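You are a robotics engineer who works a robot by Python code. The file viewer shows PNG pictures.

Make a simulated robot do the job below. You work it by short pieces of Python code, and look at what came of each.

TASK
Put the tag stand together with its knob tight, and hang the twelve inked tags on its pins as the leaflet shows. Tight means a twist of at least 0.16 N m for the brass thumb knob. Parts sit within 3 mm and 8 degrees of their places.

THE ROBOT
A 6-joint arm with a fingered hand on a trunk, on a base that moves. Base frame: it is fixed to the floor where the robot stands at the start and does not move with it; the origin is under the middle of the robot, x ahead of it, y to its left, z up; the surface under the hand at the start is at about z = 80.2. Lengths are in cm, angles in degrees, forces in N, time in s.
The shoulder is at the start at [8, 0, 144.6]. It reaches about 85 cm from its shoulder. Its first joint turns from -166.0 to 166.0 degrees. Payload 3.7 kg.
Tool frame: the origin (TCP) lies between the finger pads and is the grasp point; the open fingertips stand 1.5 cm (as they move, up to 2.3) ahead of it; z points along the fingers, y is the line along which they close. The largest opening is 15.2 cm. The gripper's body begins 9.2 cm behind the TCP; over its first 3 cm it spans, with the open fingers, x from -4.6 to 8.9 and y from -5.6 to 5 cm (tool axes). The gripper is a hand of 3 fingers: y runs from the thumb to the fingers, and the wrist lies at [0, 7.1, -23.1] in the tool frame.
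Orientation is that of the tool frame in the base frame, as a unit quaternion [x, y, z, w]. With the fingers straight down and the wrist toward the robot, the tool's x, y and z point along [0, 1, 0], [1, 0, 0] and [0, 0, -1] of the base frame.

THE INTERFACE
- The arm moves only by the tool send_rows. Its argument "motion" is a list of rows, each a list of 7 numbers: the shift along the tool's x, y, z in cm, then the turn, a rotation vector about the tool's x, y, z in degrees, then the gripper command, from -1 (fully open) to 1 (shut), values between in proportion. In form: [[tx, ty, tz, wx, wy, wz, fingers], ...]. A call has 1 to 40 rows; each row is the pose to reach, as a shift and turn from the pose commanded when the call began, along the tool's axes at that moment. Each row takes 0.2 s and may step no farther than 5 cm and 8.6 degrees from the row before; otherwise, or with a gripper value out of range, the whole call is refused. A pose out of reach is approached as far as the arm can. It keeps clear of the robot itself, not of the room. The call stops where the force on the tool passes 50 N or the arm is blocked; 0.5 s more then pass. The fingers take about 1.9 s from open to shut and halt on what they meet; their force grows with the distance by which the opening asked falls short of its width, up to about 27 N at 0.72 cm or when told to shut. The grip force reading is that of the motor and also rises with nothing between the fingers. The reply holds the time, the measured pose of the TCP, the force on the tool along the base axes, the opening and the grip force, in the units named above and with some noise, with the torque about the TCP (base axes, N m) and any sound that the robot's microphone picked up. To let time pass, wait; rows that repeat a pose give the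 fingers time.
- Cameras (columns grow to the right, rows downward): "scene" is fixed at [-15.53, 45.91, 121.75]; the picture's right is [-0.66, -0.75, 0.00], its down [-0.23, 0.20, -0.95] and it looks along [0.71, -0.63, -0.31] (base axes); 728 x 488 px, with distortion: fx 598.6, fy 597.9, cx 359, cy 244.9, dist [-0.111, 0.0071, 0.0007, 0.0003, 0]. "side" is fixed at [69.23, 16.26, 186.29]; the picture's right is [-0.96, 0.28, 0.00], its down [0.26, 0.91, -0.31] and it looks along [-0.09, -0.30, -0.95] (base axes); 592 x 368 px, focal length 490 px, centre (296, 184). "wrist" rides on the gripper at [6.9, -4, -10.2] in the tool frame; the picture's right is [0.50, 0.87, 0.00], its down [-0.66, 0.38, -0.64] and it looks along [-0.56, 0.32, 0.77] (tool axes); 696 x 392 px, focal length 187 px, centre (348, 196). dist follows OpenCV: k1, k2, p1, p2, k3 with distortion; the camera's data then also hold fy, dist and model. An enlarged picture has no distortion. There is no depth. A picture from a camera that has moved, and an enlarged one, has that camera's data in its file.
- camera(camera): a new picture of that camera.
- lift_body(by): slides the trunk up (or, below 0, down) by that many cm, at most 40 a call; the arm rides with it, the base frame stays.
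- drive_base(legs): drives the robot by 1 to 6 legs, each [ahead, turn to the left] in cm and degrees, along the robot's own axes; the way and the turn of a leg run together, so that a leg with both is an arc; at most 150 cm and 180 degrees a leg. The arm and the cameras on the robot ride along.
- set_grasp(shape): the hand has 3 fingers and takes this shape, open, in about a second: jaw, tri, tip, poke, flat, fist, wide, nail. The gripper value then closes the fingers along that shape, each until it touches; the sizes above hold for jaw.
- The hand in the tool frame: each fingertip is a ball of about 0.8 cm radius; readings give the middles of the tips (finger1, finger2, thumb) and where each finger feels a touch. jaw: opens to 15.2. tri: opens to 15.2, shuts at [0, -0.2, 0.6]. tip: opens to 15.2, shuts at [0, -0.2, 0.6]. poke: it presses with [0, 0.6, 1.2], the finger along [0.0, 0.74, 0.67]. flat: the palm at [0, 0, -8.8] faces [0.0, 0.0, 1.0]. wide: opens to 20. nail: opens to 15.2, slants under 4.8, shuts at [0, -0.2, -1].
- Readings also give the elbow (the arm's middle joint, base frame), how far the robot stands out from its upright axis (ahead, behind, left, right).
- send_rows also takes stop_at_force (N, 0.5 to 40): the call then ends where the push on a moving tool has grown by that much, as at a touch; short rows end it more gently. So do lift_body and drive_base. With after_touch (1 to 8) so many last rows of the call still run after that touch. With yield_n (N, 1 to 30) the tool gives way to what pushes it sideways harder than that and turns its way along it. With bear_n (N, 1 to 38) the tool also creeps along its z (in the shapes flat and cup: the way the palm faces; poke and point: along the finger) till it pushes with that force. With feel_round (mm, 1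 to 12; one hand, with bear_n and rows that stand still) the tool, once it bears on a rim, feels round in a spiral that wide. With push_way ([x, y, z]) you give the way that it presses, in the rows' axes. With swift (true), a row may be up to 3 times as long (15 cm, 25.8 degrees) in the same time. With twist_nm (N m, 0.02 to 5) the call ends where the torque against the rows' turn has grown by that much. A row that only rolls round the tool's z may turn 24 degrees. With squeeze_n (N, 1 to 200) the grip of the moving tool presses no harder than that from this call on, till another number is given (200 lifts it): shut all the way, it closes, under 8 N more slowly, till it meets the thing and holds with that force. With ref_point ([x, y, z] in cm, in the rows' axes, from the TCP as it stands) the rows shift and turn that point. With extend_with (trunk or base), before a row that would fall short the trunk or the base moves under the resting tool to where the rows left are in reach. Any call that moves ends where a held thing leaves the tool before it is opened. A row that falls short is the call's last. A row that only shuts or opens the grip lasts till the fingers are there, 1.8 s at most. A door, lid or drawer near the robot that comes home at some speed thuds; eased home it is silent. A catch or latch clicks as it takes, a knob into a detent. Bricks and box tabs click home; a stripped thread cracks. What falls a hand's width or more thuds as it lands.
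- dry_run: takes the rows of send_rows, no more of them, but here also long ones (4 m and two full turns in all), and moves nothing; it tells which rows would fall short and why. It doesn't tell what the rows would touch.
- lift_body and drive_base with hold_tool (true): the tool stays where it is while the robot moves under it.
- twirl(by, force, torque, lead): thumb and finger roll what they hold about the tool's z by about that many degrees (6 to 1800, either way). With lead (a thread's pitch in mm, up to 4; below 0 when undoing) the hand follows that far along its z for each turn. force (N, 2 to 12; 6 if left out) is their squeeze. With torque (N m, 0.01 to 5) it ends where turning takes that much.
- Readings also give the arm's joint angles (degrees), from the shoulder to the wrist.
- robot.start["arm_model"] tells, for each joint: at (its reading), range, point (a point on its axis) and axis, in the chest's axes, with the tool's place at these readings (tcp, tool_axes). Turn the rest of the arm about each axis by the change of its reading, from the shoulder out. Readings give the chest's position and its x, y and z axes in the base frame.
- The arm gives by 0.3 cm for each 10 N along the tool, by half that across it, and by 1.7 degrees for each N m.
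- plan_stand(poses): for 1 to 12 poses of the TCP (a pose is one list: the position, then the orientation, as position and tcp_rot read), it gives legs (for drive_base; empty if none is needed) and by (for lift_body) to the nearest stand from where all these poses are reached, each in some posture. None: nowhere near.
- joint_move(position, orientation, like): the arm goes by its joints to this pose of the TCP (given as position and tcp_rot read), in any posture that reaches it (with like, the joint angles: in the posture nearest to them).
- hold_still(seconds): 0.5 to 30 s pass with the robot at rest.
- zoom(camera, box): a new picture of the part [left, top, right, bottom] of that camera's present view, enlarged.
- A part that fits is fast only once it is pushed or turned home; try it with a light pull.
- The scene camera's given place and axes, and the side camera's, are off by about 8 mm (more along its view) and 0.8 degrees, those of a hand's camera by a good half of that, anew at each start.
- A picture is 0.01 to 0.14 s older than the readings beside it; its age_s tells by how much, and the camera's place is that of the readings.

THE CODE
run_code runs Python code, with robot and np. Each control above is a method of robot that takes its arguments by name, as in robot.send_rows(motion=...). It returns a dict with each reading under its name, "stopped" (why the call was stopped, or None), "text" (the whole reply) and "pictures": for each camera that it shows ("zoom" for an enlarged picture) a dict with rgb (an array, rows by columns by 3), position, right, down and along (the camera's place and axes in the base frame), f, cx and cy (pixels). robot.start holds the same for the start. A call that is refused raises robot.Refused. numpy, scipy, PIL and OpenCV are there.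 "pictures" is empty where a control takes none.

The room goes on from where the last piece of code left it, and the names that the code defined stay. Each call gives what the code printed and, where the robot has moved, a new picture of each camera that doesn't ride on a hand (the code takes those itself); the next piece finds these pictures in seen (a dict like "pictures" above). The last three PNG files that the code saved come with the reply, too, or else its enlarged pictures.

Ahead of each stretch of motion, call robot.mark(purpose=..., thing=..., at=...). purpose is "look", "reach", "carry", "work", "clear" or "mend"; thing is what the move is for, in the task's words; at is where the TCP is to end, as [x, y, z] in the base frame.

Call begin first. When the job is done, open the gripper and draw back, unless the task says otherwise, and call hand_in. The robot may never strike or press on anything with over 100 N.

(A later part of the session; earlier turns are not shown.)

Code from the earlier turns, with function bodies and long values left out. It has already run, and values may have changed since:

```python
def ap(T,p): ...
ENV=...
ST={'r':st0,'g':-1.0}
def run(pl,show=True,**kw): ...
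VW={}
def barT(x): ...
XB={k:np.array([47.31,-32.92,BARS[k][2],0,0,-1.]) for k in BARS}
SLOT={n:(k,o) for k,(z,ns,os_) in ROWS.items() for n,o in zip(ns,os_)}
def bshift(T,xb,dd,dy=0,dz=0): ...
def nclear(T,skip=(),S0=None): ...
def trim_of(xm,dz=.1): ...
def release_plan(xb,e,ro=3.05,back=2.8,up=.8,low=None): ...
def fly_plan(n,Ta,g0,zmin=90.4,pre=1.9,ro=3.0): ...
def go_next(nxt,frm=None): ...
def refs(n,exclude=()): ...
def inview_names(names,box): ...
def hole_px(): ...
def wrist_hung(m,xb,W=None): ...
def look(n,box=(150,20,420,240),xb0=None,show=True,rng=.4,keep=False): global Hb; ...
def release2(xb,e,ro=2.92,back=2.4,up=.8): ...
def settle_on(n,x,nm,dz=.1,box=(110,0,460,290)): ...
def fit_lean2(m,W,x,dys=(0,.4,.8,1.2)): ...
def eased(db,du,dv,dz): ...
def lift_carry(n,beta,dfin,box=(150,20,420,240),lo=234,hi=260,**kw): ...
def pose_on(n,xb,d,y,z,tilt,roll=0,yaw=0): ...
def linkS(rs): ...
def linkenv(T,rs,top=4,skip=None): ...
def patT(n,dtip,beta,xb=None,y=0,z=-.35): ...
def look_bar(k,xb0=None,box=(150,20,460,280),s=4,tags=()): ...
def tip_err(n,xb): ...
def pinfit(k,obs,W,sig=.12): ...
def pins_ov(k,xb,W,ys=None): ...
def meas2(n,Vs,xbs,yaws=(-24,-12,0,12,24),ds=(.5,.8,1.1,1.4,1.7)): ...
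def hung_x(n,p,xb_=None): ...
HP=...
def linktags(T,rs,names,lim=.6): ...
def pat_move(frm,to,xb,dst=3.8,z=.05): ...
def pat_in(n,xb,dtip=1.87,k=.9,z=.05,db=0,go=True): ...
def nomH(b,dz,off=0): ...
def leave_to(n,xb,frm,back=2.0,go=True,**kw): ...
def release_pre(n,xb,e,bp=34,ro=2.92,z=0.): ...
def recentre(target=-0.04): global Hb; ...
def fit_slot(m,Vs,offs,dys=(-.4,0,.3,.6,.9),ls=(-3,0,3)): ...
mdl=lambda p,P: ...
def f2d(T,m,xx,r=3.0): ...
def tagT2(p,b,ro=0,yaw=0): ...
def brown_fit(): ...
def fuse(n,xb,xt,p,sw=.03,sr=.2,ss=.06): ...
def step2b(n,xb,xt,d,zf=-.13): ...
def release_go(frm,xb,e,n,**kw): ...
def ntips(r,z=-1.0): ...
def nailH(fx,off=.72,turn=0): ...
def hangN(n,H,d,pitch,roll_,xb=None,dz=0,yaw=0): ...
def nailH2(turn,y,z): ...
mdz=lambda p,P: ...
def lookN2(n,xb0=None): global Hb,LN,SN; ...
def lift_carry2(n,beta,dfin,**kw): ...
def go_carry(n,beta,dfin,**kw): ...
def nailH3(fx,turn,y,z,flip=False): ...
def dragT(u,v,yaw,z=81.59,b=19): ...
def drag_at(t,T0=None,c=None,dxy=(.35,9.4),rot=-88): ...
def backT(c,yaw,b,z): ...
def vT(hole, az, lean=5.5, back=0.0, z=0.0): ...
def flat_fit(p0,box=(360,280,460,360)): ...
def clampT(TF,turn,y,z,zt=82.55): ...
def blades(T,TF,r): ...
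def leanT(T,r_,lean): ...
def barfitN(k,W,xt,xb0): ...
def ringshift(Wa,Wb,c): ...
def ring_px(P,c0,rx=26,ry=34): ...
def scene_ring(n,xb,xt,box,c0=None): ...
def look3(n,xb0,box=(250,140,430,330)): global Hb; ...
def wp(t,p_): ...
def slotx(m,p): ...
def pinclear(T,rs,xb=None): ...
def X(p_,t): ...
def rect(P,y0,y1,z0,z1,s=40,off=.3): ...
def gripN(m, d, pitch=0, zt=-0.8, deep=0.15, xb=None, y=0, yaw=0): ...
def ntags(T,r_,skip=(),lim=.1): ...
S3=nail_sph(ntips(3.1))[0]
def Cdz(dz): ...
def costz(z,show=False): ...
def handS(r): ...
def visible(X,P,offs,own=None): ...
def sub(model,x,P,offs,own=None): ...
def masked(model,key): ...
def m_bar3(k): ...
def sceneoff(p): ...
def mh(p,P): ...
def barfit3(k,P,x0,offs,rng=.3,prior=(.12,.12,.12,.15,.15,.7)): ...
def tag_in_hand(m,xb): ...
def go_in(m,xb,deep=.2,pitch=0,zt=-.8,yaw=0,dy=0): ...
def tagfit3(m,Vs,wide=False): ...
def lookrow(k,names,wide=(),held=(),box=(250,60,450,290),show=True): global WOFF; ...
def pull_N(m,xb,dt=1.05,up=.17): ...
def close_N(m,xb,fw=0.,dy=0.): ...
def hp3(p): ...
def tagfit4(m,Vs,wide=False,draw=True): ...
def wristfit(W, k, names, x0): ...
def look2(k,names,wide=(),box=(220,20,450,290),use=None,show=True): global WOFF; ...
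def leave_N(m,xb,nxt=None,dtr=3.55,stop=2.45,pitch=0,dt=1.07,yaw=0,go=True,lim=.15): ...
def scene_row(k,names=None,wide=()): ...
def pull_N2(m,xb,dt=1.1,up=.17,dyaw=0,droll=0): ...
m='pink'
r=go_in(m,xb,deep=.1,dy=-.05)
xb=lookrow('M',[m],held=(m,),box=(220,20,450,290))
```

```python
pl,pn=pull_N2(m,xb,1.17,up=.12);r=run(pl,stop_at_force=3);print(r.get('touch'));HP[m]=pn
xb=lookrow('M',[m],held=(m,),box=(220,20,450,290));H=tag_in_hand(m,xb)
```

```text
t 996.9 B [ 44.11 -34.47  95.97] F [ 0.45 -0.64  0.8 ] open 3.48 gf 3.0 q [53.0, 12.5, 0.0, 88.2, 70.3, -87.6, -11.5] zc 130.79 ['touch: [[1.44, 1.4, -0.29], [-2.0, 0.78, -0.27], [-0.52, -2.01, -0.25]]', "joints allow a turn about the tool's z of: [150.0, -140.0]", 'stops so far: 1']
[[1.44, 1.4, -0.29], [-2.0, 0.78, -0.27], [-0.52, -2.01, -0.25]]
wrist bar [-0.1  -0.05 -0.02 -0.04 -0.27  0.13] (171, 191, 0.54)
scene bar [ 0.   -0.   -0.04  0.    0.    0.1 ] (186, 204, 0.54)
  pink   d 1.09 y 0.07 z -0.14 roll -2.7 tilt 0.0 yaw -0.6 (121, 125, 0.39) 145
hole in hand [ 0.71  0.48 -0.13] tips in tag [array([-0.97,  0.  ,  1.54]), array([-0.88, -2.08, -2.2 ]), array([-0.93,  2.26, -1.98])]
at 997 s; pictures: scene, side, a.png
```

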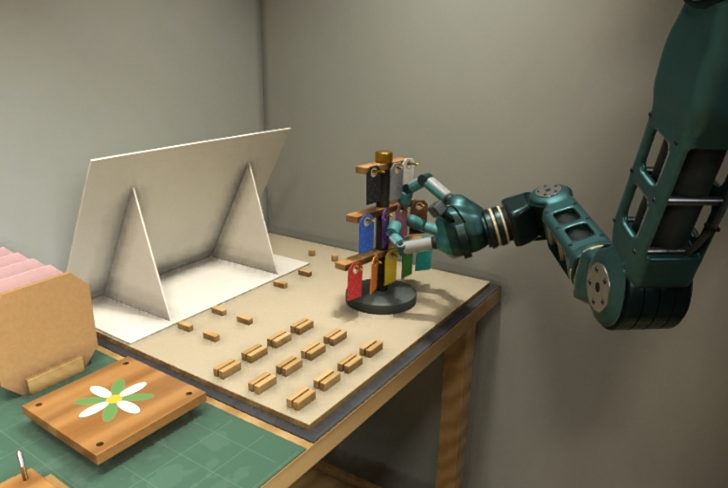

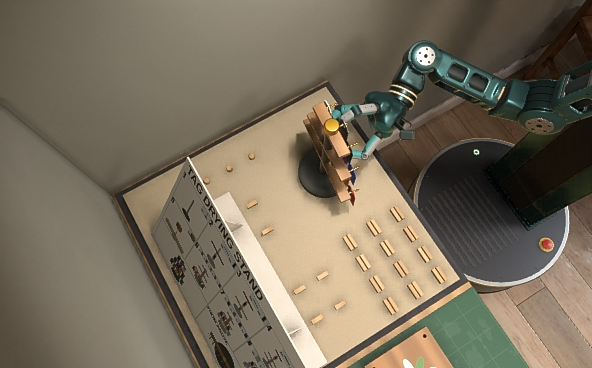

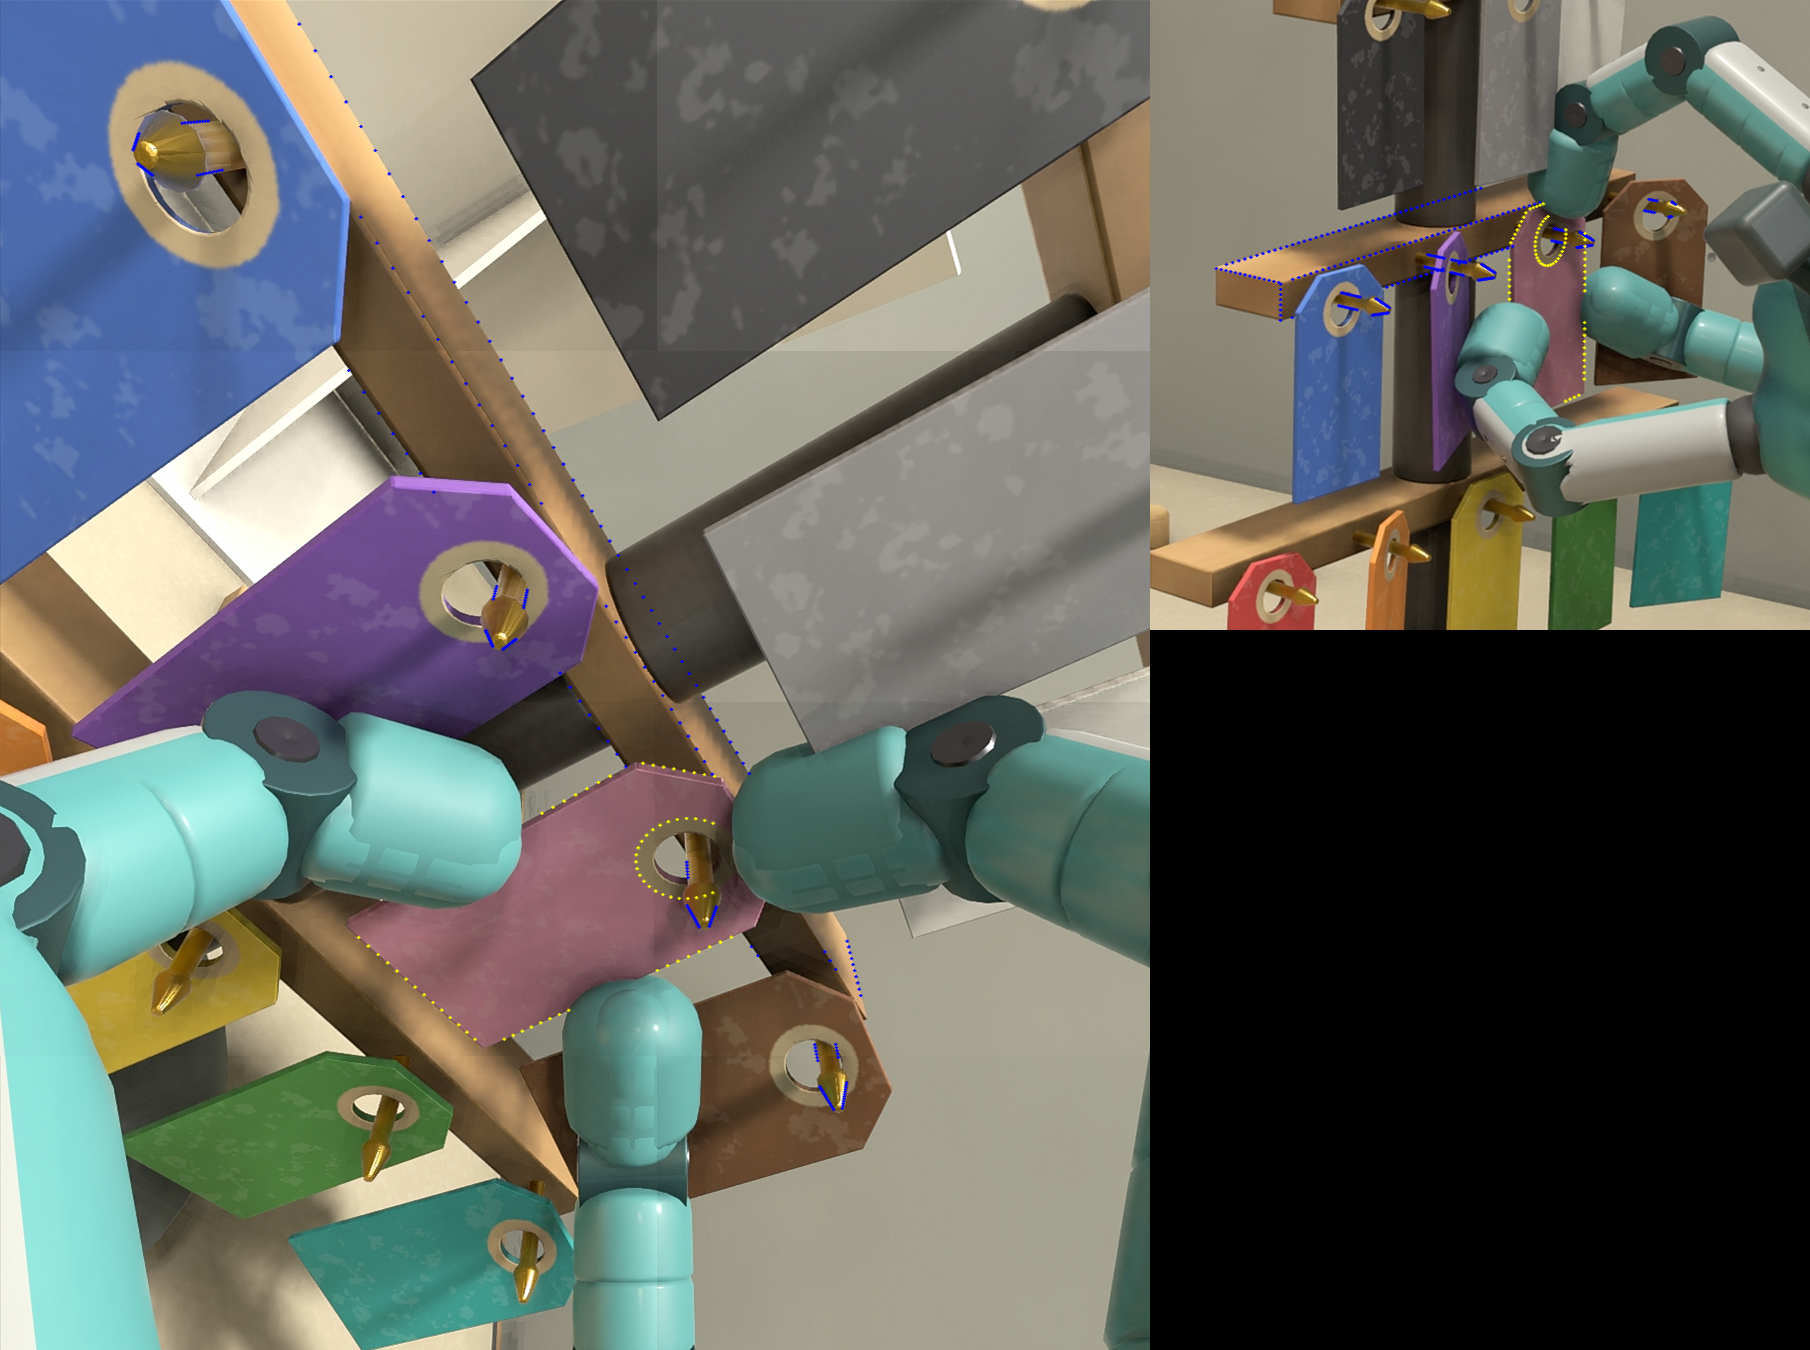

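```python
XB['S'][5]=-6.3
r=leave_N('pink',xb,'white',dt=1.2,dtr=3.65,stop=2.7)
a=scene_row('M',wide=('purple','brown'))
xb=look2('S',['black','grey','white'],wide=('grey','white'),box=(200,0,450,280))
```

```text
[(1.48, 'pM1'), (1.73, 'pM0'), (1.29, 'pM0'), (1.22, 'pS0'), (1.19, 'pS0'), (1.73, 'pS0'), (1.43, 'pS0'), (1.43, 'pS0')] [1.46, 1.99, 2.17, 1.98, 1.98, 2.0, 1.52, 1.52]
rows 8 unreach [] clear [(8.89, 'wall', 'wrist', 6), (10.3, 'column', 'arm', 0), (18.56, 'table', 'wrist', 0), (20.11, 'pS0', 'wrist', 6)]
  qmin [ 56.  10.  91.  71. -97. -12.] qmax [ 59.  14. 101.  72. -90.   0.] maxstep [1. 1. 2. 0. 2. 3.]
t 999.3 B [ 42.99 -34.62  95.86] F [ 0.11 -0.34 -0.6 ] open 4.73 gf 0.0 q [54.6, 11.1, 0.0, 89.9, 70.6, -89.2, -11.7] zc 130.79 ["joints allow a turn about the tool's z of: [150.0, -140.0]", 'stops so far: 1']
t 1001.2 B [ 41.71 -36.64 102.83] F [ 0.41 -0.01  0.  ] open 4.73 gf 0.1 q [58.0, 14.7, 0.0, 100.3, 72.1, -96.2, 0.1] zc 130.79 ["joints allow a turn about the tool's z of: [180.0, -170.0]", 'stops so far: 1']
M scene [ 0.   -0.   -0.04  0.    0.    0.1 ] (186, 202, 0.52)
  blue   d 0.92 roll 0.2 yaw -2.4 (96, 100, 0.6) 124
  purple d 1.15 roll -8.4 yaw 22.5 (76, 85, 0.52) 124
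  pink   d 1.07 roll 0.4 yaw -0.9 (97, 98, 0.51) 124
  brown  d 1.47 roll 1.9 yaw -28.9 (66, 66, 0.34) 68
scene [ 0.02  0.01 -0.05  0.    0.    0.27] (164, 175, 0.55)
  black  d 0.40 roll -1.5 yaw -1.8 (99, 103, 0.49) 124
  grey   d 1.63 roll -3.5 yaw -0.9 (104, 109, 0.44) 124
  white  d 0.47 roll 6.0 yaw -1.9 (76, 76, 0.38) 80
wrist [ 0.04 -0.11  0.09  0.04 -0.28  0.12] (379, 405, 0.61)
at 1001 s; pictures: scene, side, a.png
```

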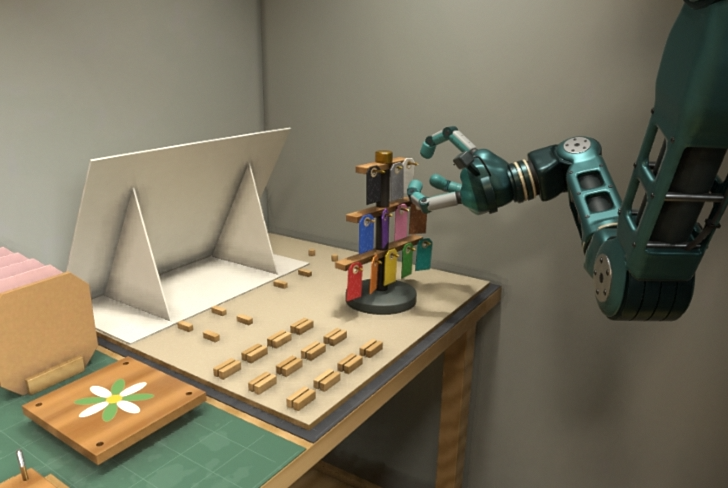

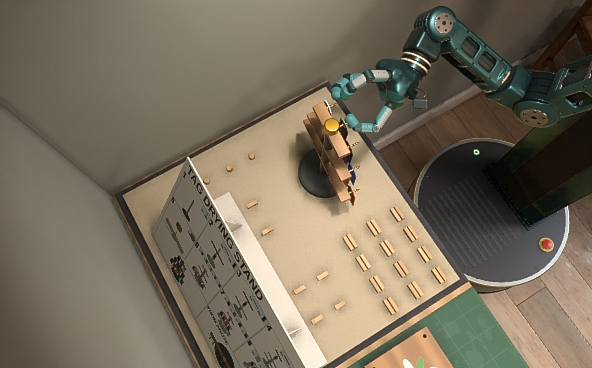

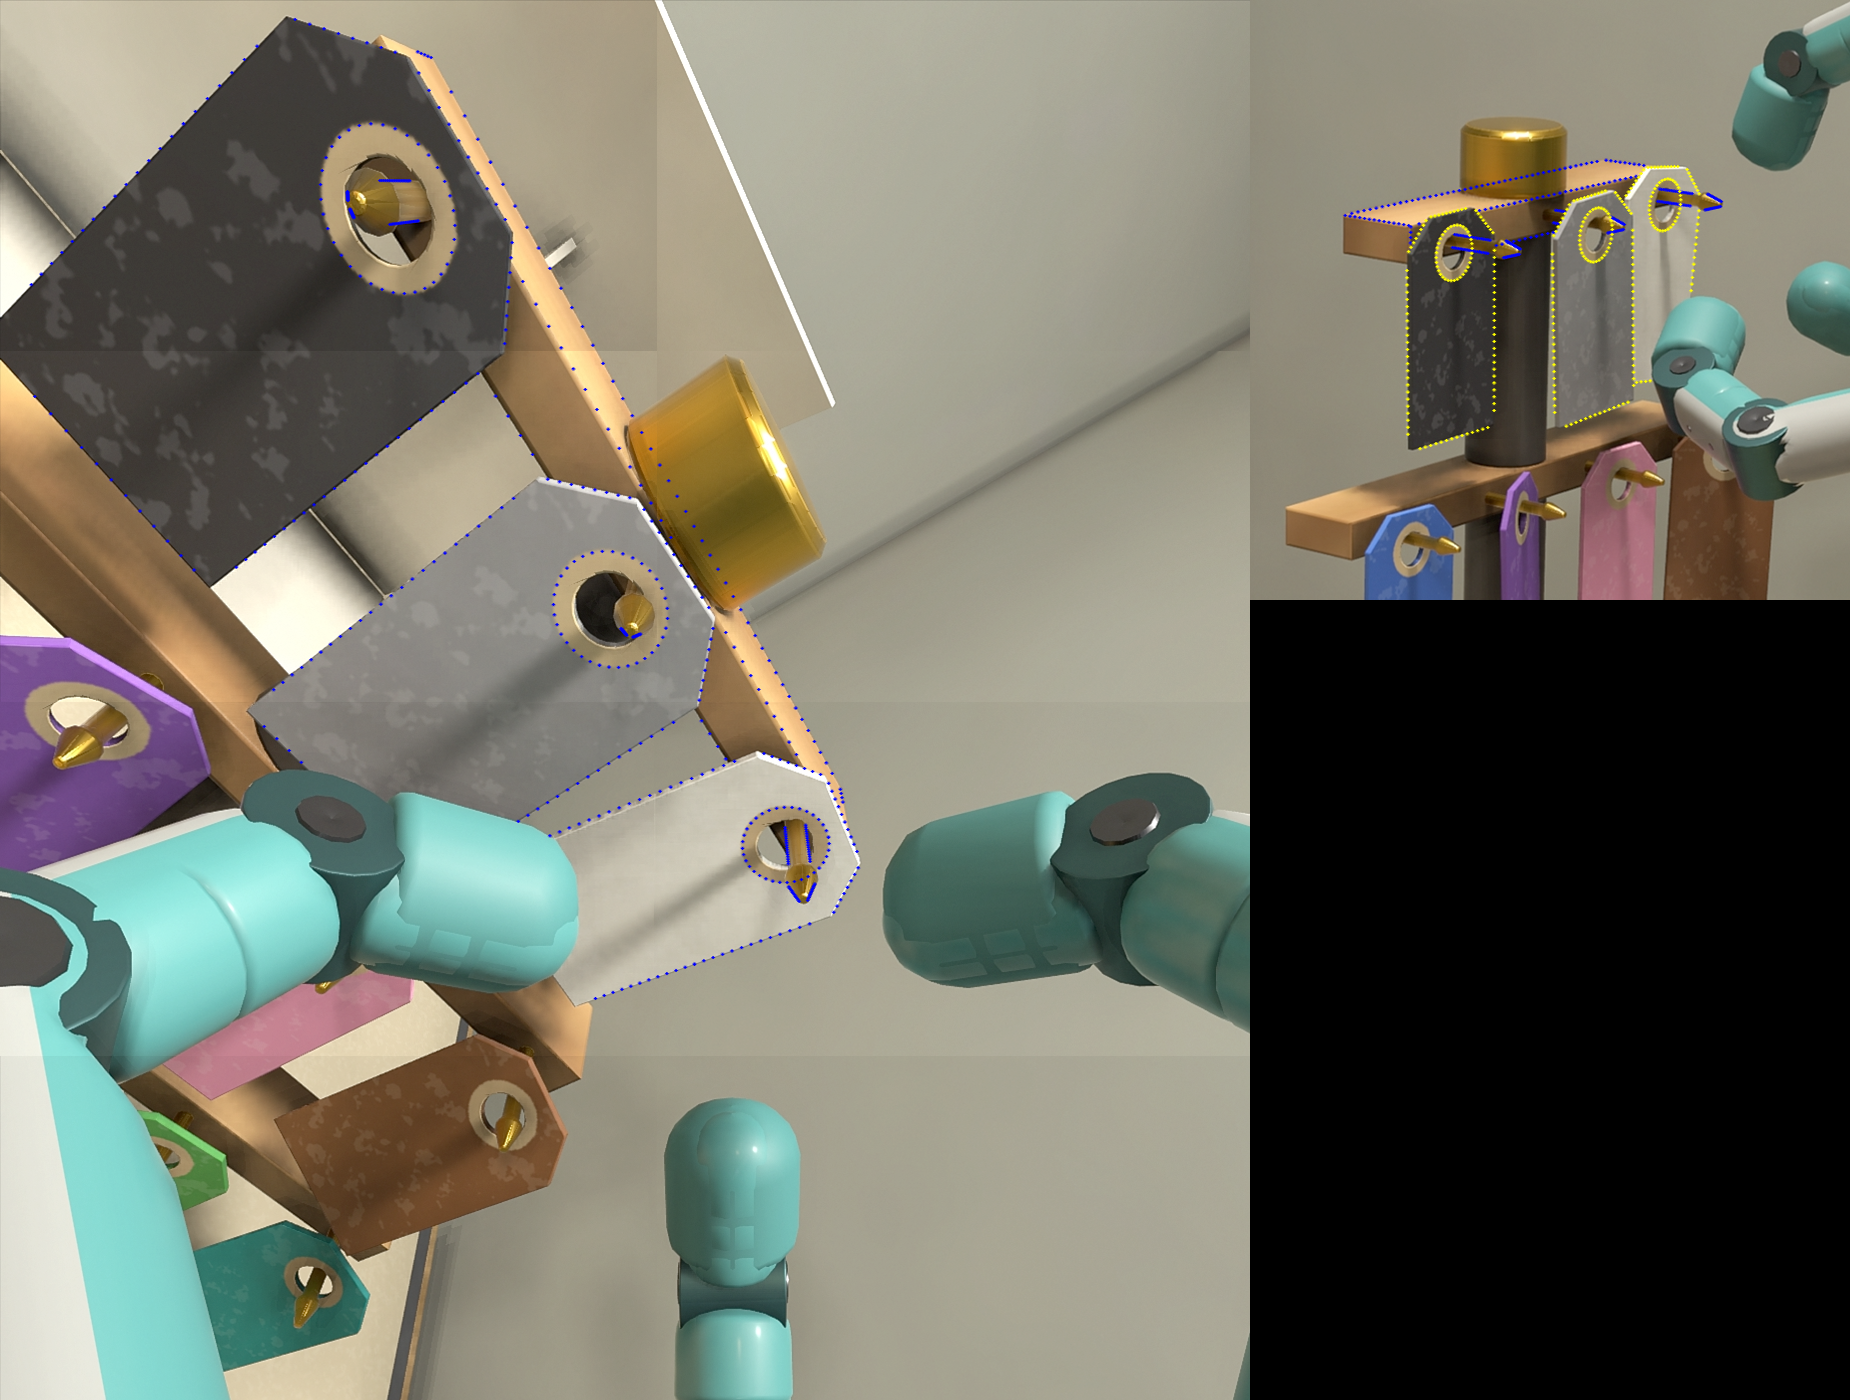

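```python
m='white';T=gripN(m,HP[m][0],0,-.8,.15,xb,0,0);print(ntags(T,3.1,lim=.3),nclear(T,tuple(SLOT),S3)[:2])
r=go_in(m,xb,deep=.14,dy=-.03);print(r.get('stopped'),r.get('touch'),r['fingertips'])
HP['grey']=hp3([1.45,0,28])
xb=lookrow('S',[m],box=(220,20,450,290));H=tag_in_hand(m,xb)
```

```text
{'grey': ('th7', -2.43), 'white': ('th9', 0.23)} [(0.74, 'spP', 'th8'), (0.92, 'pS0', 'f19')]
t 1004.0 B [ 44.56 -37.15 103.02] F [ 0.53 -0.35  0.4 ] open 4.73 gf 0.1 q [54.7, 17.8, 0.0, 95.5, 71.2, -92.6, -0.4] zc 130.79 ["joints allow a turn about the tool's z of: [160.0, -160.0]", 'stops so far: 1']
None None [[2.76, 1.62, -1.06], [-2.75, 1.49, -1.0], [-0.06, -3.09, -0.99]]
wrist bar [ 0.11 -0.21  0.11  0.01 -0.24  0.22] (170, 182, 0.51)
scene bar [ 0.01  0.01 -0.05  0.    0.    0.11] (181, 189, 0.58)
  white  d 0.46 y -0.19 z -0.30 roll 5.7 tilt 0.3 yaw -1.9 (164, 168, 0.46) 204
hole in hand [ 0.61  0.46 -0.12] tips in tag [array([-0.97,  0.29,  2.41]), array([-0.79, -2.82, -2.14]), array([-0.91,  2.47, -2.62])]
at 1004 s; pictures: scene, side, a.png
```

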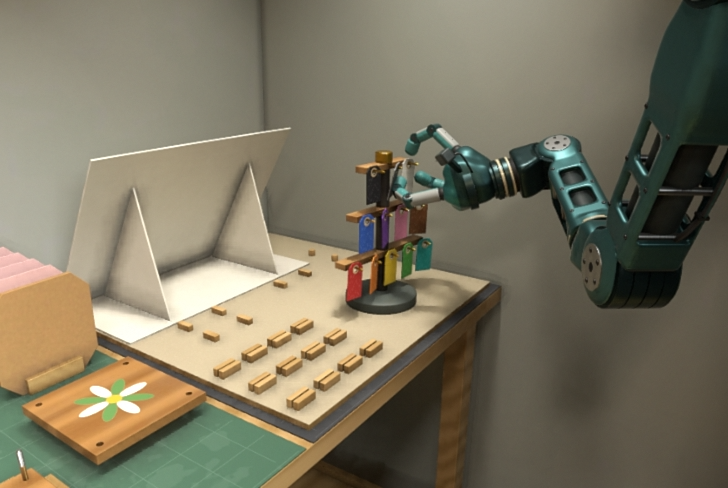

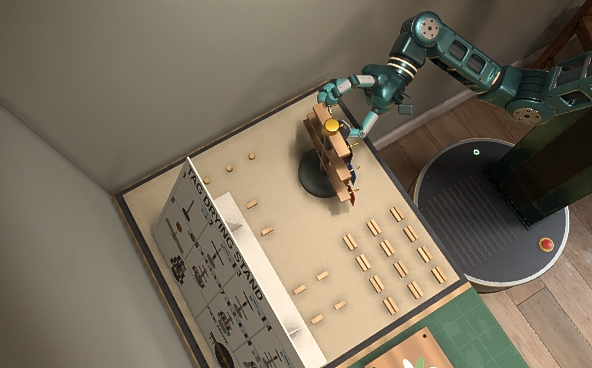

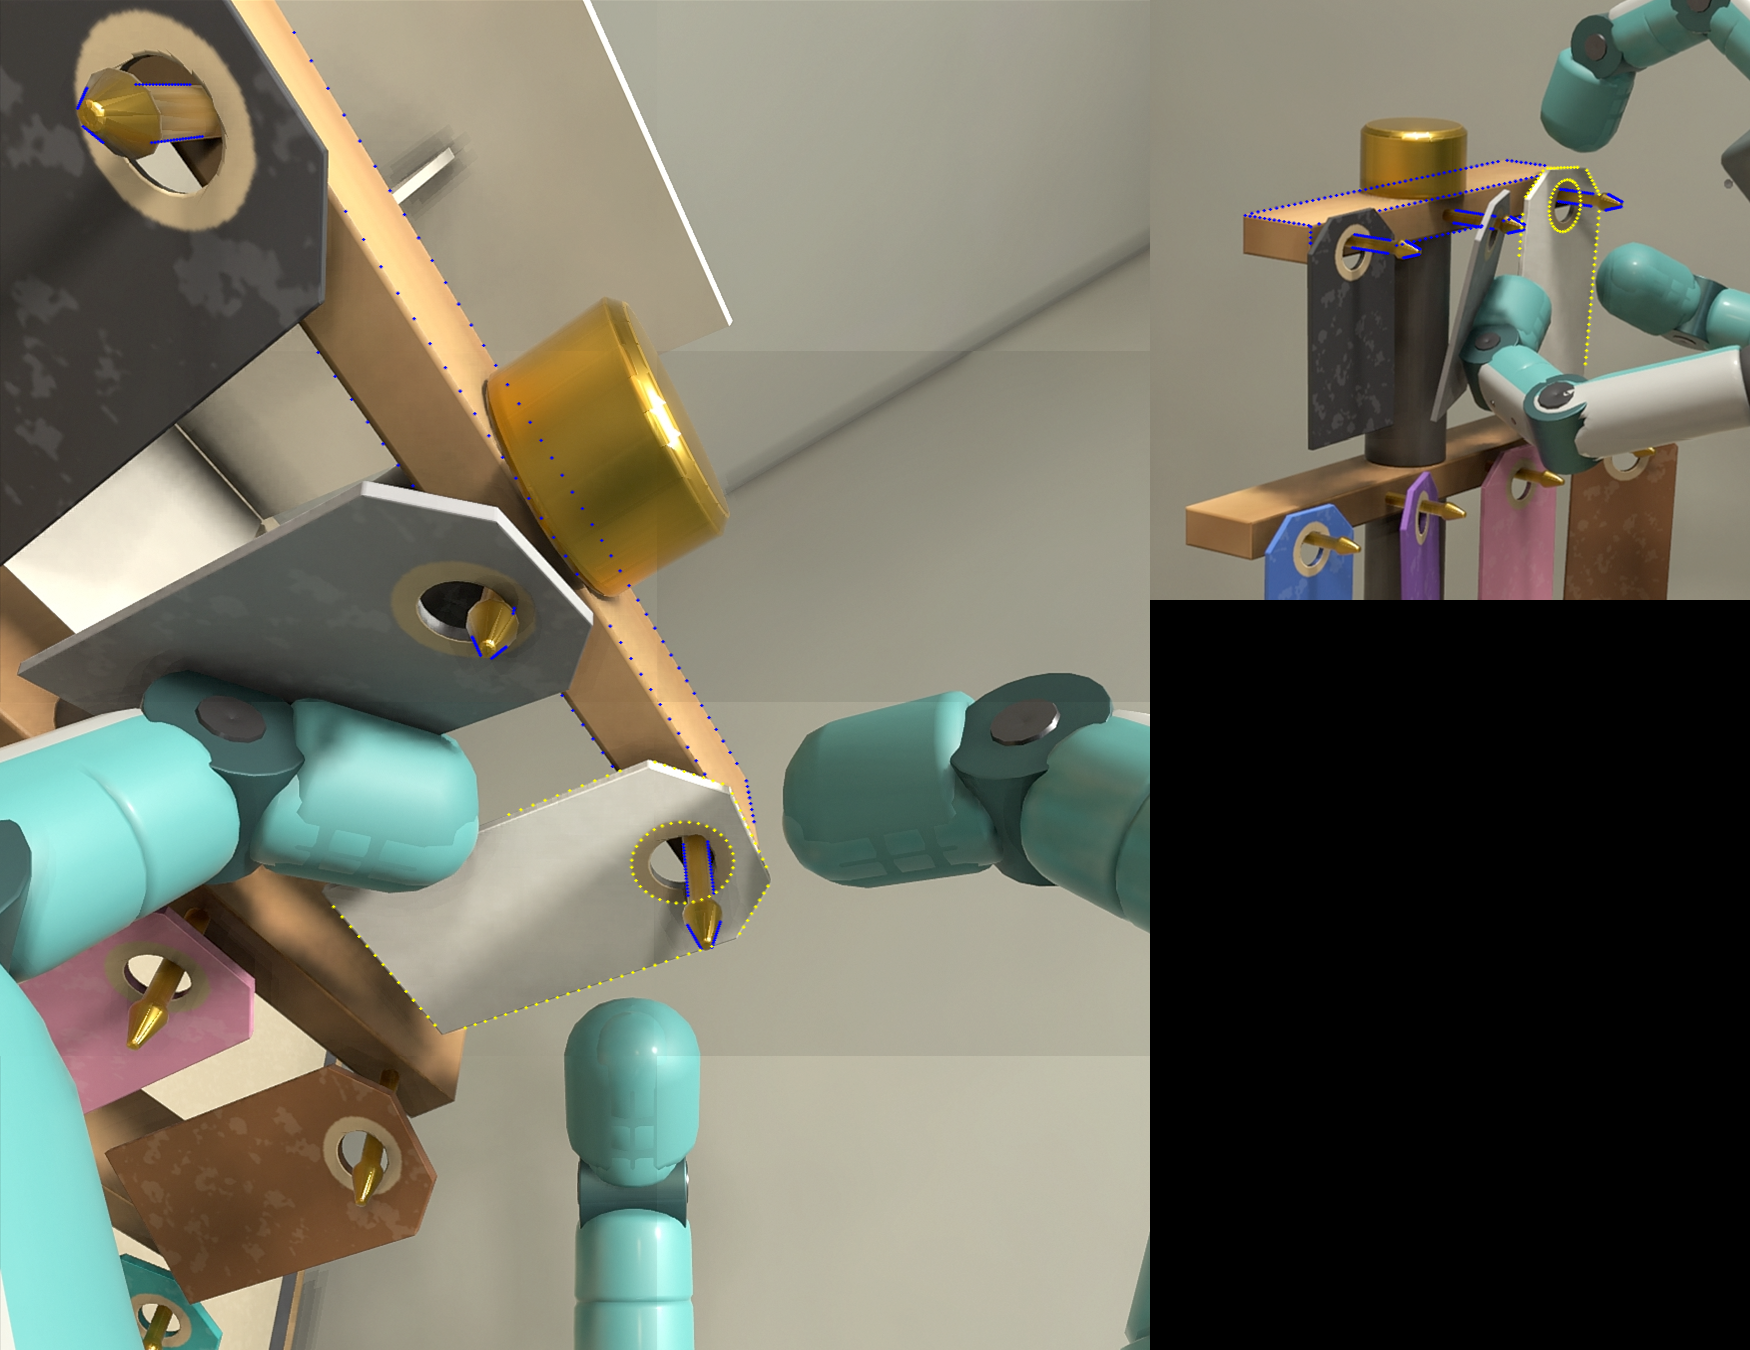

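```python
ok=close_N(m,xb,.11,.05);HP[m]=HP[m]*[1,.7,1,.6,0,.8]-[.12,0,0,0,0,0]
xb=lookrow('S',[m],held=(m,),box=(220,20,450,290));H=tag_in_hand(m,xb)
t=ST['r'].get('touch')
if t and t[1] is not None and t[2] is not None:
    pl,pn=pull_N2(m,xb,1.18,droll=-HP[m][3]*.6,dyaw=float(np.clip(-HP[m][5],-6,6))*.8);r=run(pl,stop_at_force=3);print(r.get('touch'));HP[m]=pn
    xb=lookrow('S',[m],held=(m,),box=(220,20,450,290));H=tag_in_hand(m,xb)
```

```text
t 1005.7 B [ 44.84 -36.98 103.12] F [ 0.04 -0.63  0.5 ] open 3.25 gf 3.1 q [54.4, 17.8, 0.0, 95.5, 71.1, -92.3, -0.3] zc 130.79 ['mean force: [0.07, -0.06, 0.66]', 'touch: [[1.77, 0.49, -0.19], [-1.64, 0.75, -0.27], [-0.32, -2.08, -0.24]]', "joints allow a turn about the tool's z of: [160.0, -160.0]", 'stops so far: 1']
[[1.77, 0.49, -0.19], [-1.64, 0.75, -0.27], [-0.32, -2.08, -0.24]] [[2.07, 1.19, -1.01], [-2.04, 1.2, -1.09], [0.02, -2.63, -1.07]]
wrist bar [-0.01 -0.09  0.03  0.02 -0.31  0.18] (142, 161, 0.53)
scene bar [-0.   -0.   -0.05  0.    0.    0.03] (182, 191, 0.59)
  white  d 0.16 y -0.05 z -0.29 roll 2.6 tilt 4.1 yaw -0.4 (118, 124, 0.47) 146
hole in hand [0.62 0.44 0.01] tips in tag [array([-1.14,  0.15,  1.55]), array([-0.96, -2.07, -1.91]), array([-0.92,  2.26, -2.23])]
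t 1007.1 B [ 43.69 -36.97 103.07] F [ 0.38  0.62 -0.9 ] open 3.25 gf 2.9 q [55.6, 17.1, 0.0, 97.4, 70.6, -94.2, -0.9] zc 130.79 ['touch: [[1.83, 0.56, -0.17], [-1.69, 0.76, -0.33], [-0.37, -2.13, -0.29]]', "joints allow a turn about the tool's z of: [170.0, -160.0]", 'stops so far: 1']
[[1.83, 0.56, -0.17], [-1.69, 0.76, -0.33], [-0.37, -2.13, -0.29]]
wrist bar [ 0.12 -0.12  0.04 -0.05 -0.63 -0.38] (135, 145, 0.44)
scene bar [-0.   -0.01 -0.04  0.    0.   -0.06] (177, 182, 0.56)
  white  d 1.11 y -0.20 z -0.29 roll 1.1 tilt 5.4 yaw 0.6 (111, 117, 0.53) 163
hole in hand [0.49 0.48 0.19] tips in tag [array([-1.34,  0.26,  1.6 ]), array([-1.12, -1.96, -1.85]), array([-1.07,  2.37, -2.17])]
at 1007 s; pictures: scene, side, a.png
```

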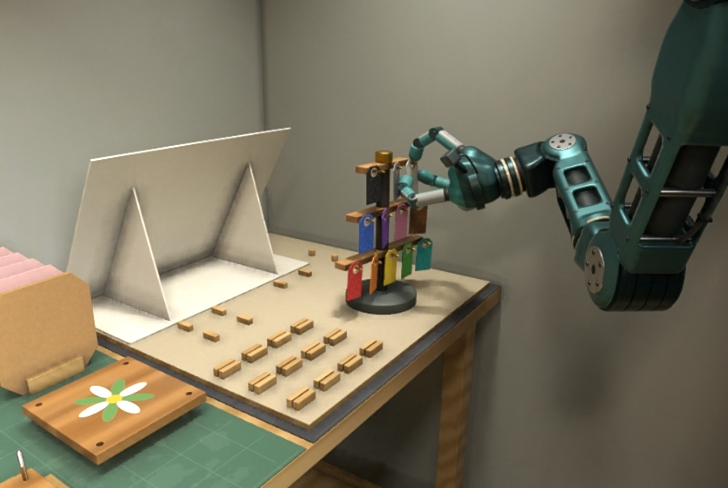

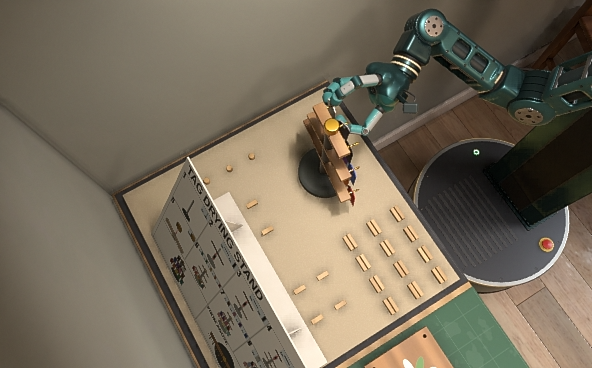

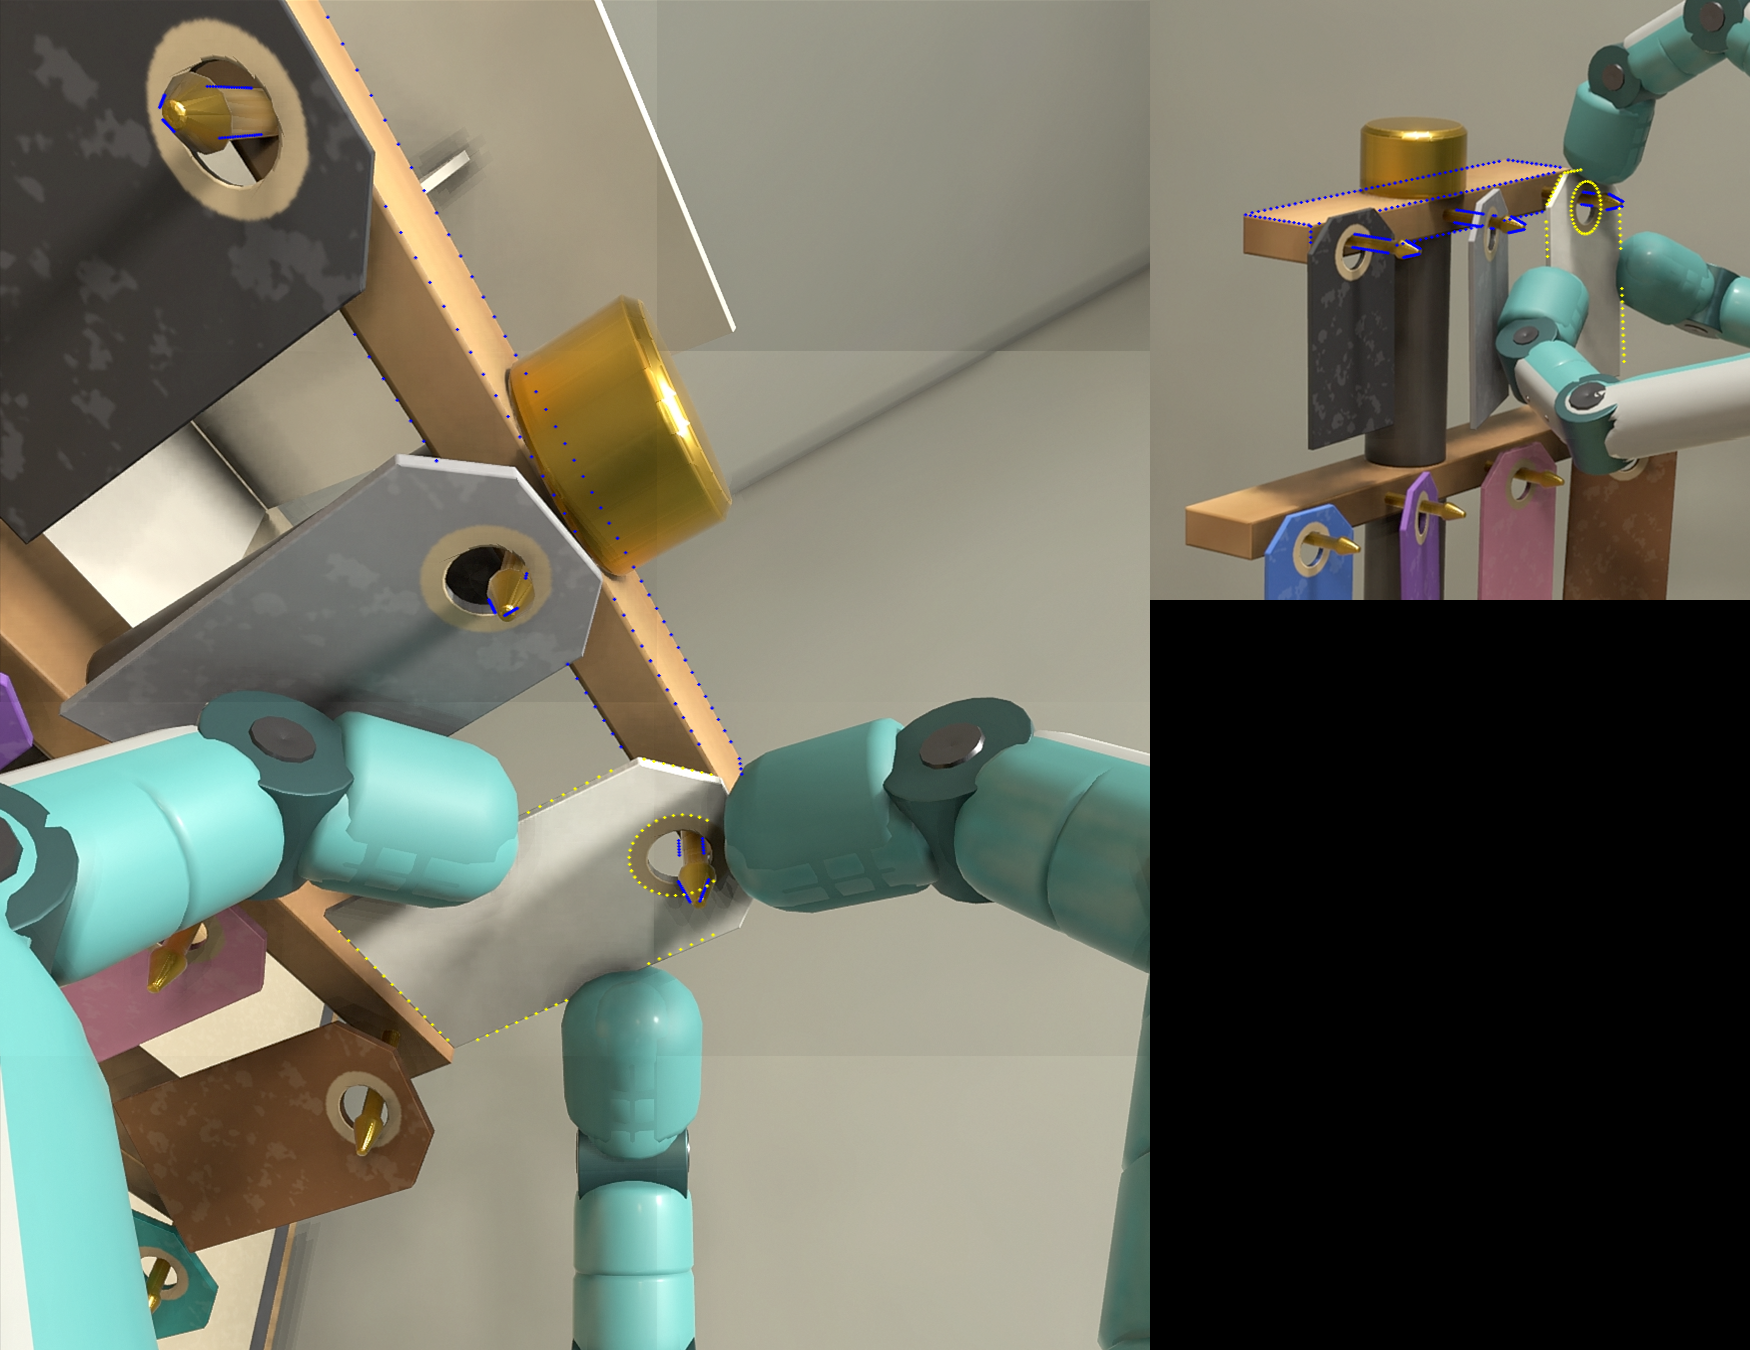

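```python
W=VW['w_last'];Cc=VW['Cs']
p0=HP[m].copy()
tagfit3(m,[Cc],'held');HP[m]=p0.copy();tagfit3(m,[W],'held');HP[m]=p0.copy()
HP['grey']=hp3([1.5,0,28]);tagfit4('grey',[Cc,W],True,draw=False)
xw=wristfit(W,'S',['black','grey'],XB['S']+np.r_[.03,-.1,.08,0,-.2,0]);tagfit3(m,[W,Cc],'held');tagfit3(m,[W],'held')
```

```text
  white  d 1.17 y -0.10 z -0.27 roll 0.1 tilt 2.8 yaw -0.2 (67, 69, 0.33) 78
  white  d 1.19 y -0.16 z -0.27 roll 1.4 tilt 4.9 yaw -0.5 (69, 71, 0.5) 74
  grey   d 1.39 roll -1.7 yaw 19.8 (94, 113, 0.7) 220
wrist [ 0.08 -0.14  0.05 -0.2  -0.54 -0.98] (187, 220, 0.63)
  white  d 1.15 y -0.13 z -0.28 roll 1.4 tilt 4.4 yaw 0.1 (119, 126, 0.5) 149
  white  d 1.13 y -0.15 z -0.28 roll 1.5 tilt 4.6 yaw 0.1 (71, 73, 0.52) 74
at 1007 s; pictures: none, as the robot has not moved
```

```python
xb=XB['S']+np.r_[.05,-.1,.07,0,-.2,0];WOFF=np.r_[.03,-.1,.08,0,0,0]
r=leave_N('white',xb,'black',dt=1.17,dtr=3.7,stop=2.7)
xb=look2('S',['black','grey','white'],wide=('grey',),box=(200,20,450,300))
```

```text
[(1.67, 'pS0'), (2.21, 'pS0'), (2.03, 'pS1'), (2.01, 'pS1'), (2.19, 'pS1'), (1.91, 'pS2'), (1.5, 'pS2'), (1.5, 'pS2')] [2.23, 2.11, 1.74, 2.28, 1.94, 1.64, 1.06, 1.06]
rows 8 unreach [] clear [(9.01, 'wall', 'wrist', 0), (10.0, 'column', 'arm', 5), (19.3, 'pS0', 'wrist', 6)]
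  qmin [ 48.   4. 101.  68. -97.  -1.] qmax [ 58.  14. 115.  72. -89.   7.] maxstep [2. 2. 3. 1. 2. 2.]
t 1009.4 B [ 42.51 -36.6  103.12] F [0.08 0.29 0.2 ] open 4.73 gf 0.1 q [56.9, 15.6, 0.0, 99.6, 71.2, -95.6, -0.7] zc 130.79 ["joints allow a turn about the tool's z of: [180.0, -170.0]", 'stops so far: 1']
t 1011.4 B [ 42.86 -27.96 103.15] F [ 0.18  0.68 -0.2 ] open 4.73 gf 0.0 q [47.8, 4.8, 0.0, 114.0, 68.1, -89.0, 6.7] zc 130.79 ["joints allow a turn about the tool's z of: [140.0, -170.0]", 'stops so far: 1']
scene [ 0.01  0.   -0.05  0.    0.    0.18] (120, 126, 0.52)
  black  d 0.39 roll -1.5 yaw -1.6 (87, 87, 0.45) 103
  grey   d 1.46 roll -6.4 yaw 20.8 (57, 64, 0.59) 83
  white  d 1.43 roll -5.7 yaw -0.0 (34, 35, 0.25) 33
wrist [ 0.04 -0.25 -0.02  0.04 -0.2   0.06] (420, 437, 0.5)
at 1011 s; pictures: scene, side, a.png
```

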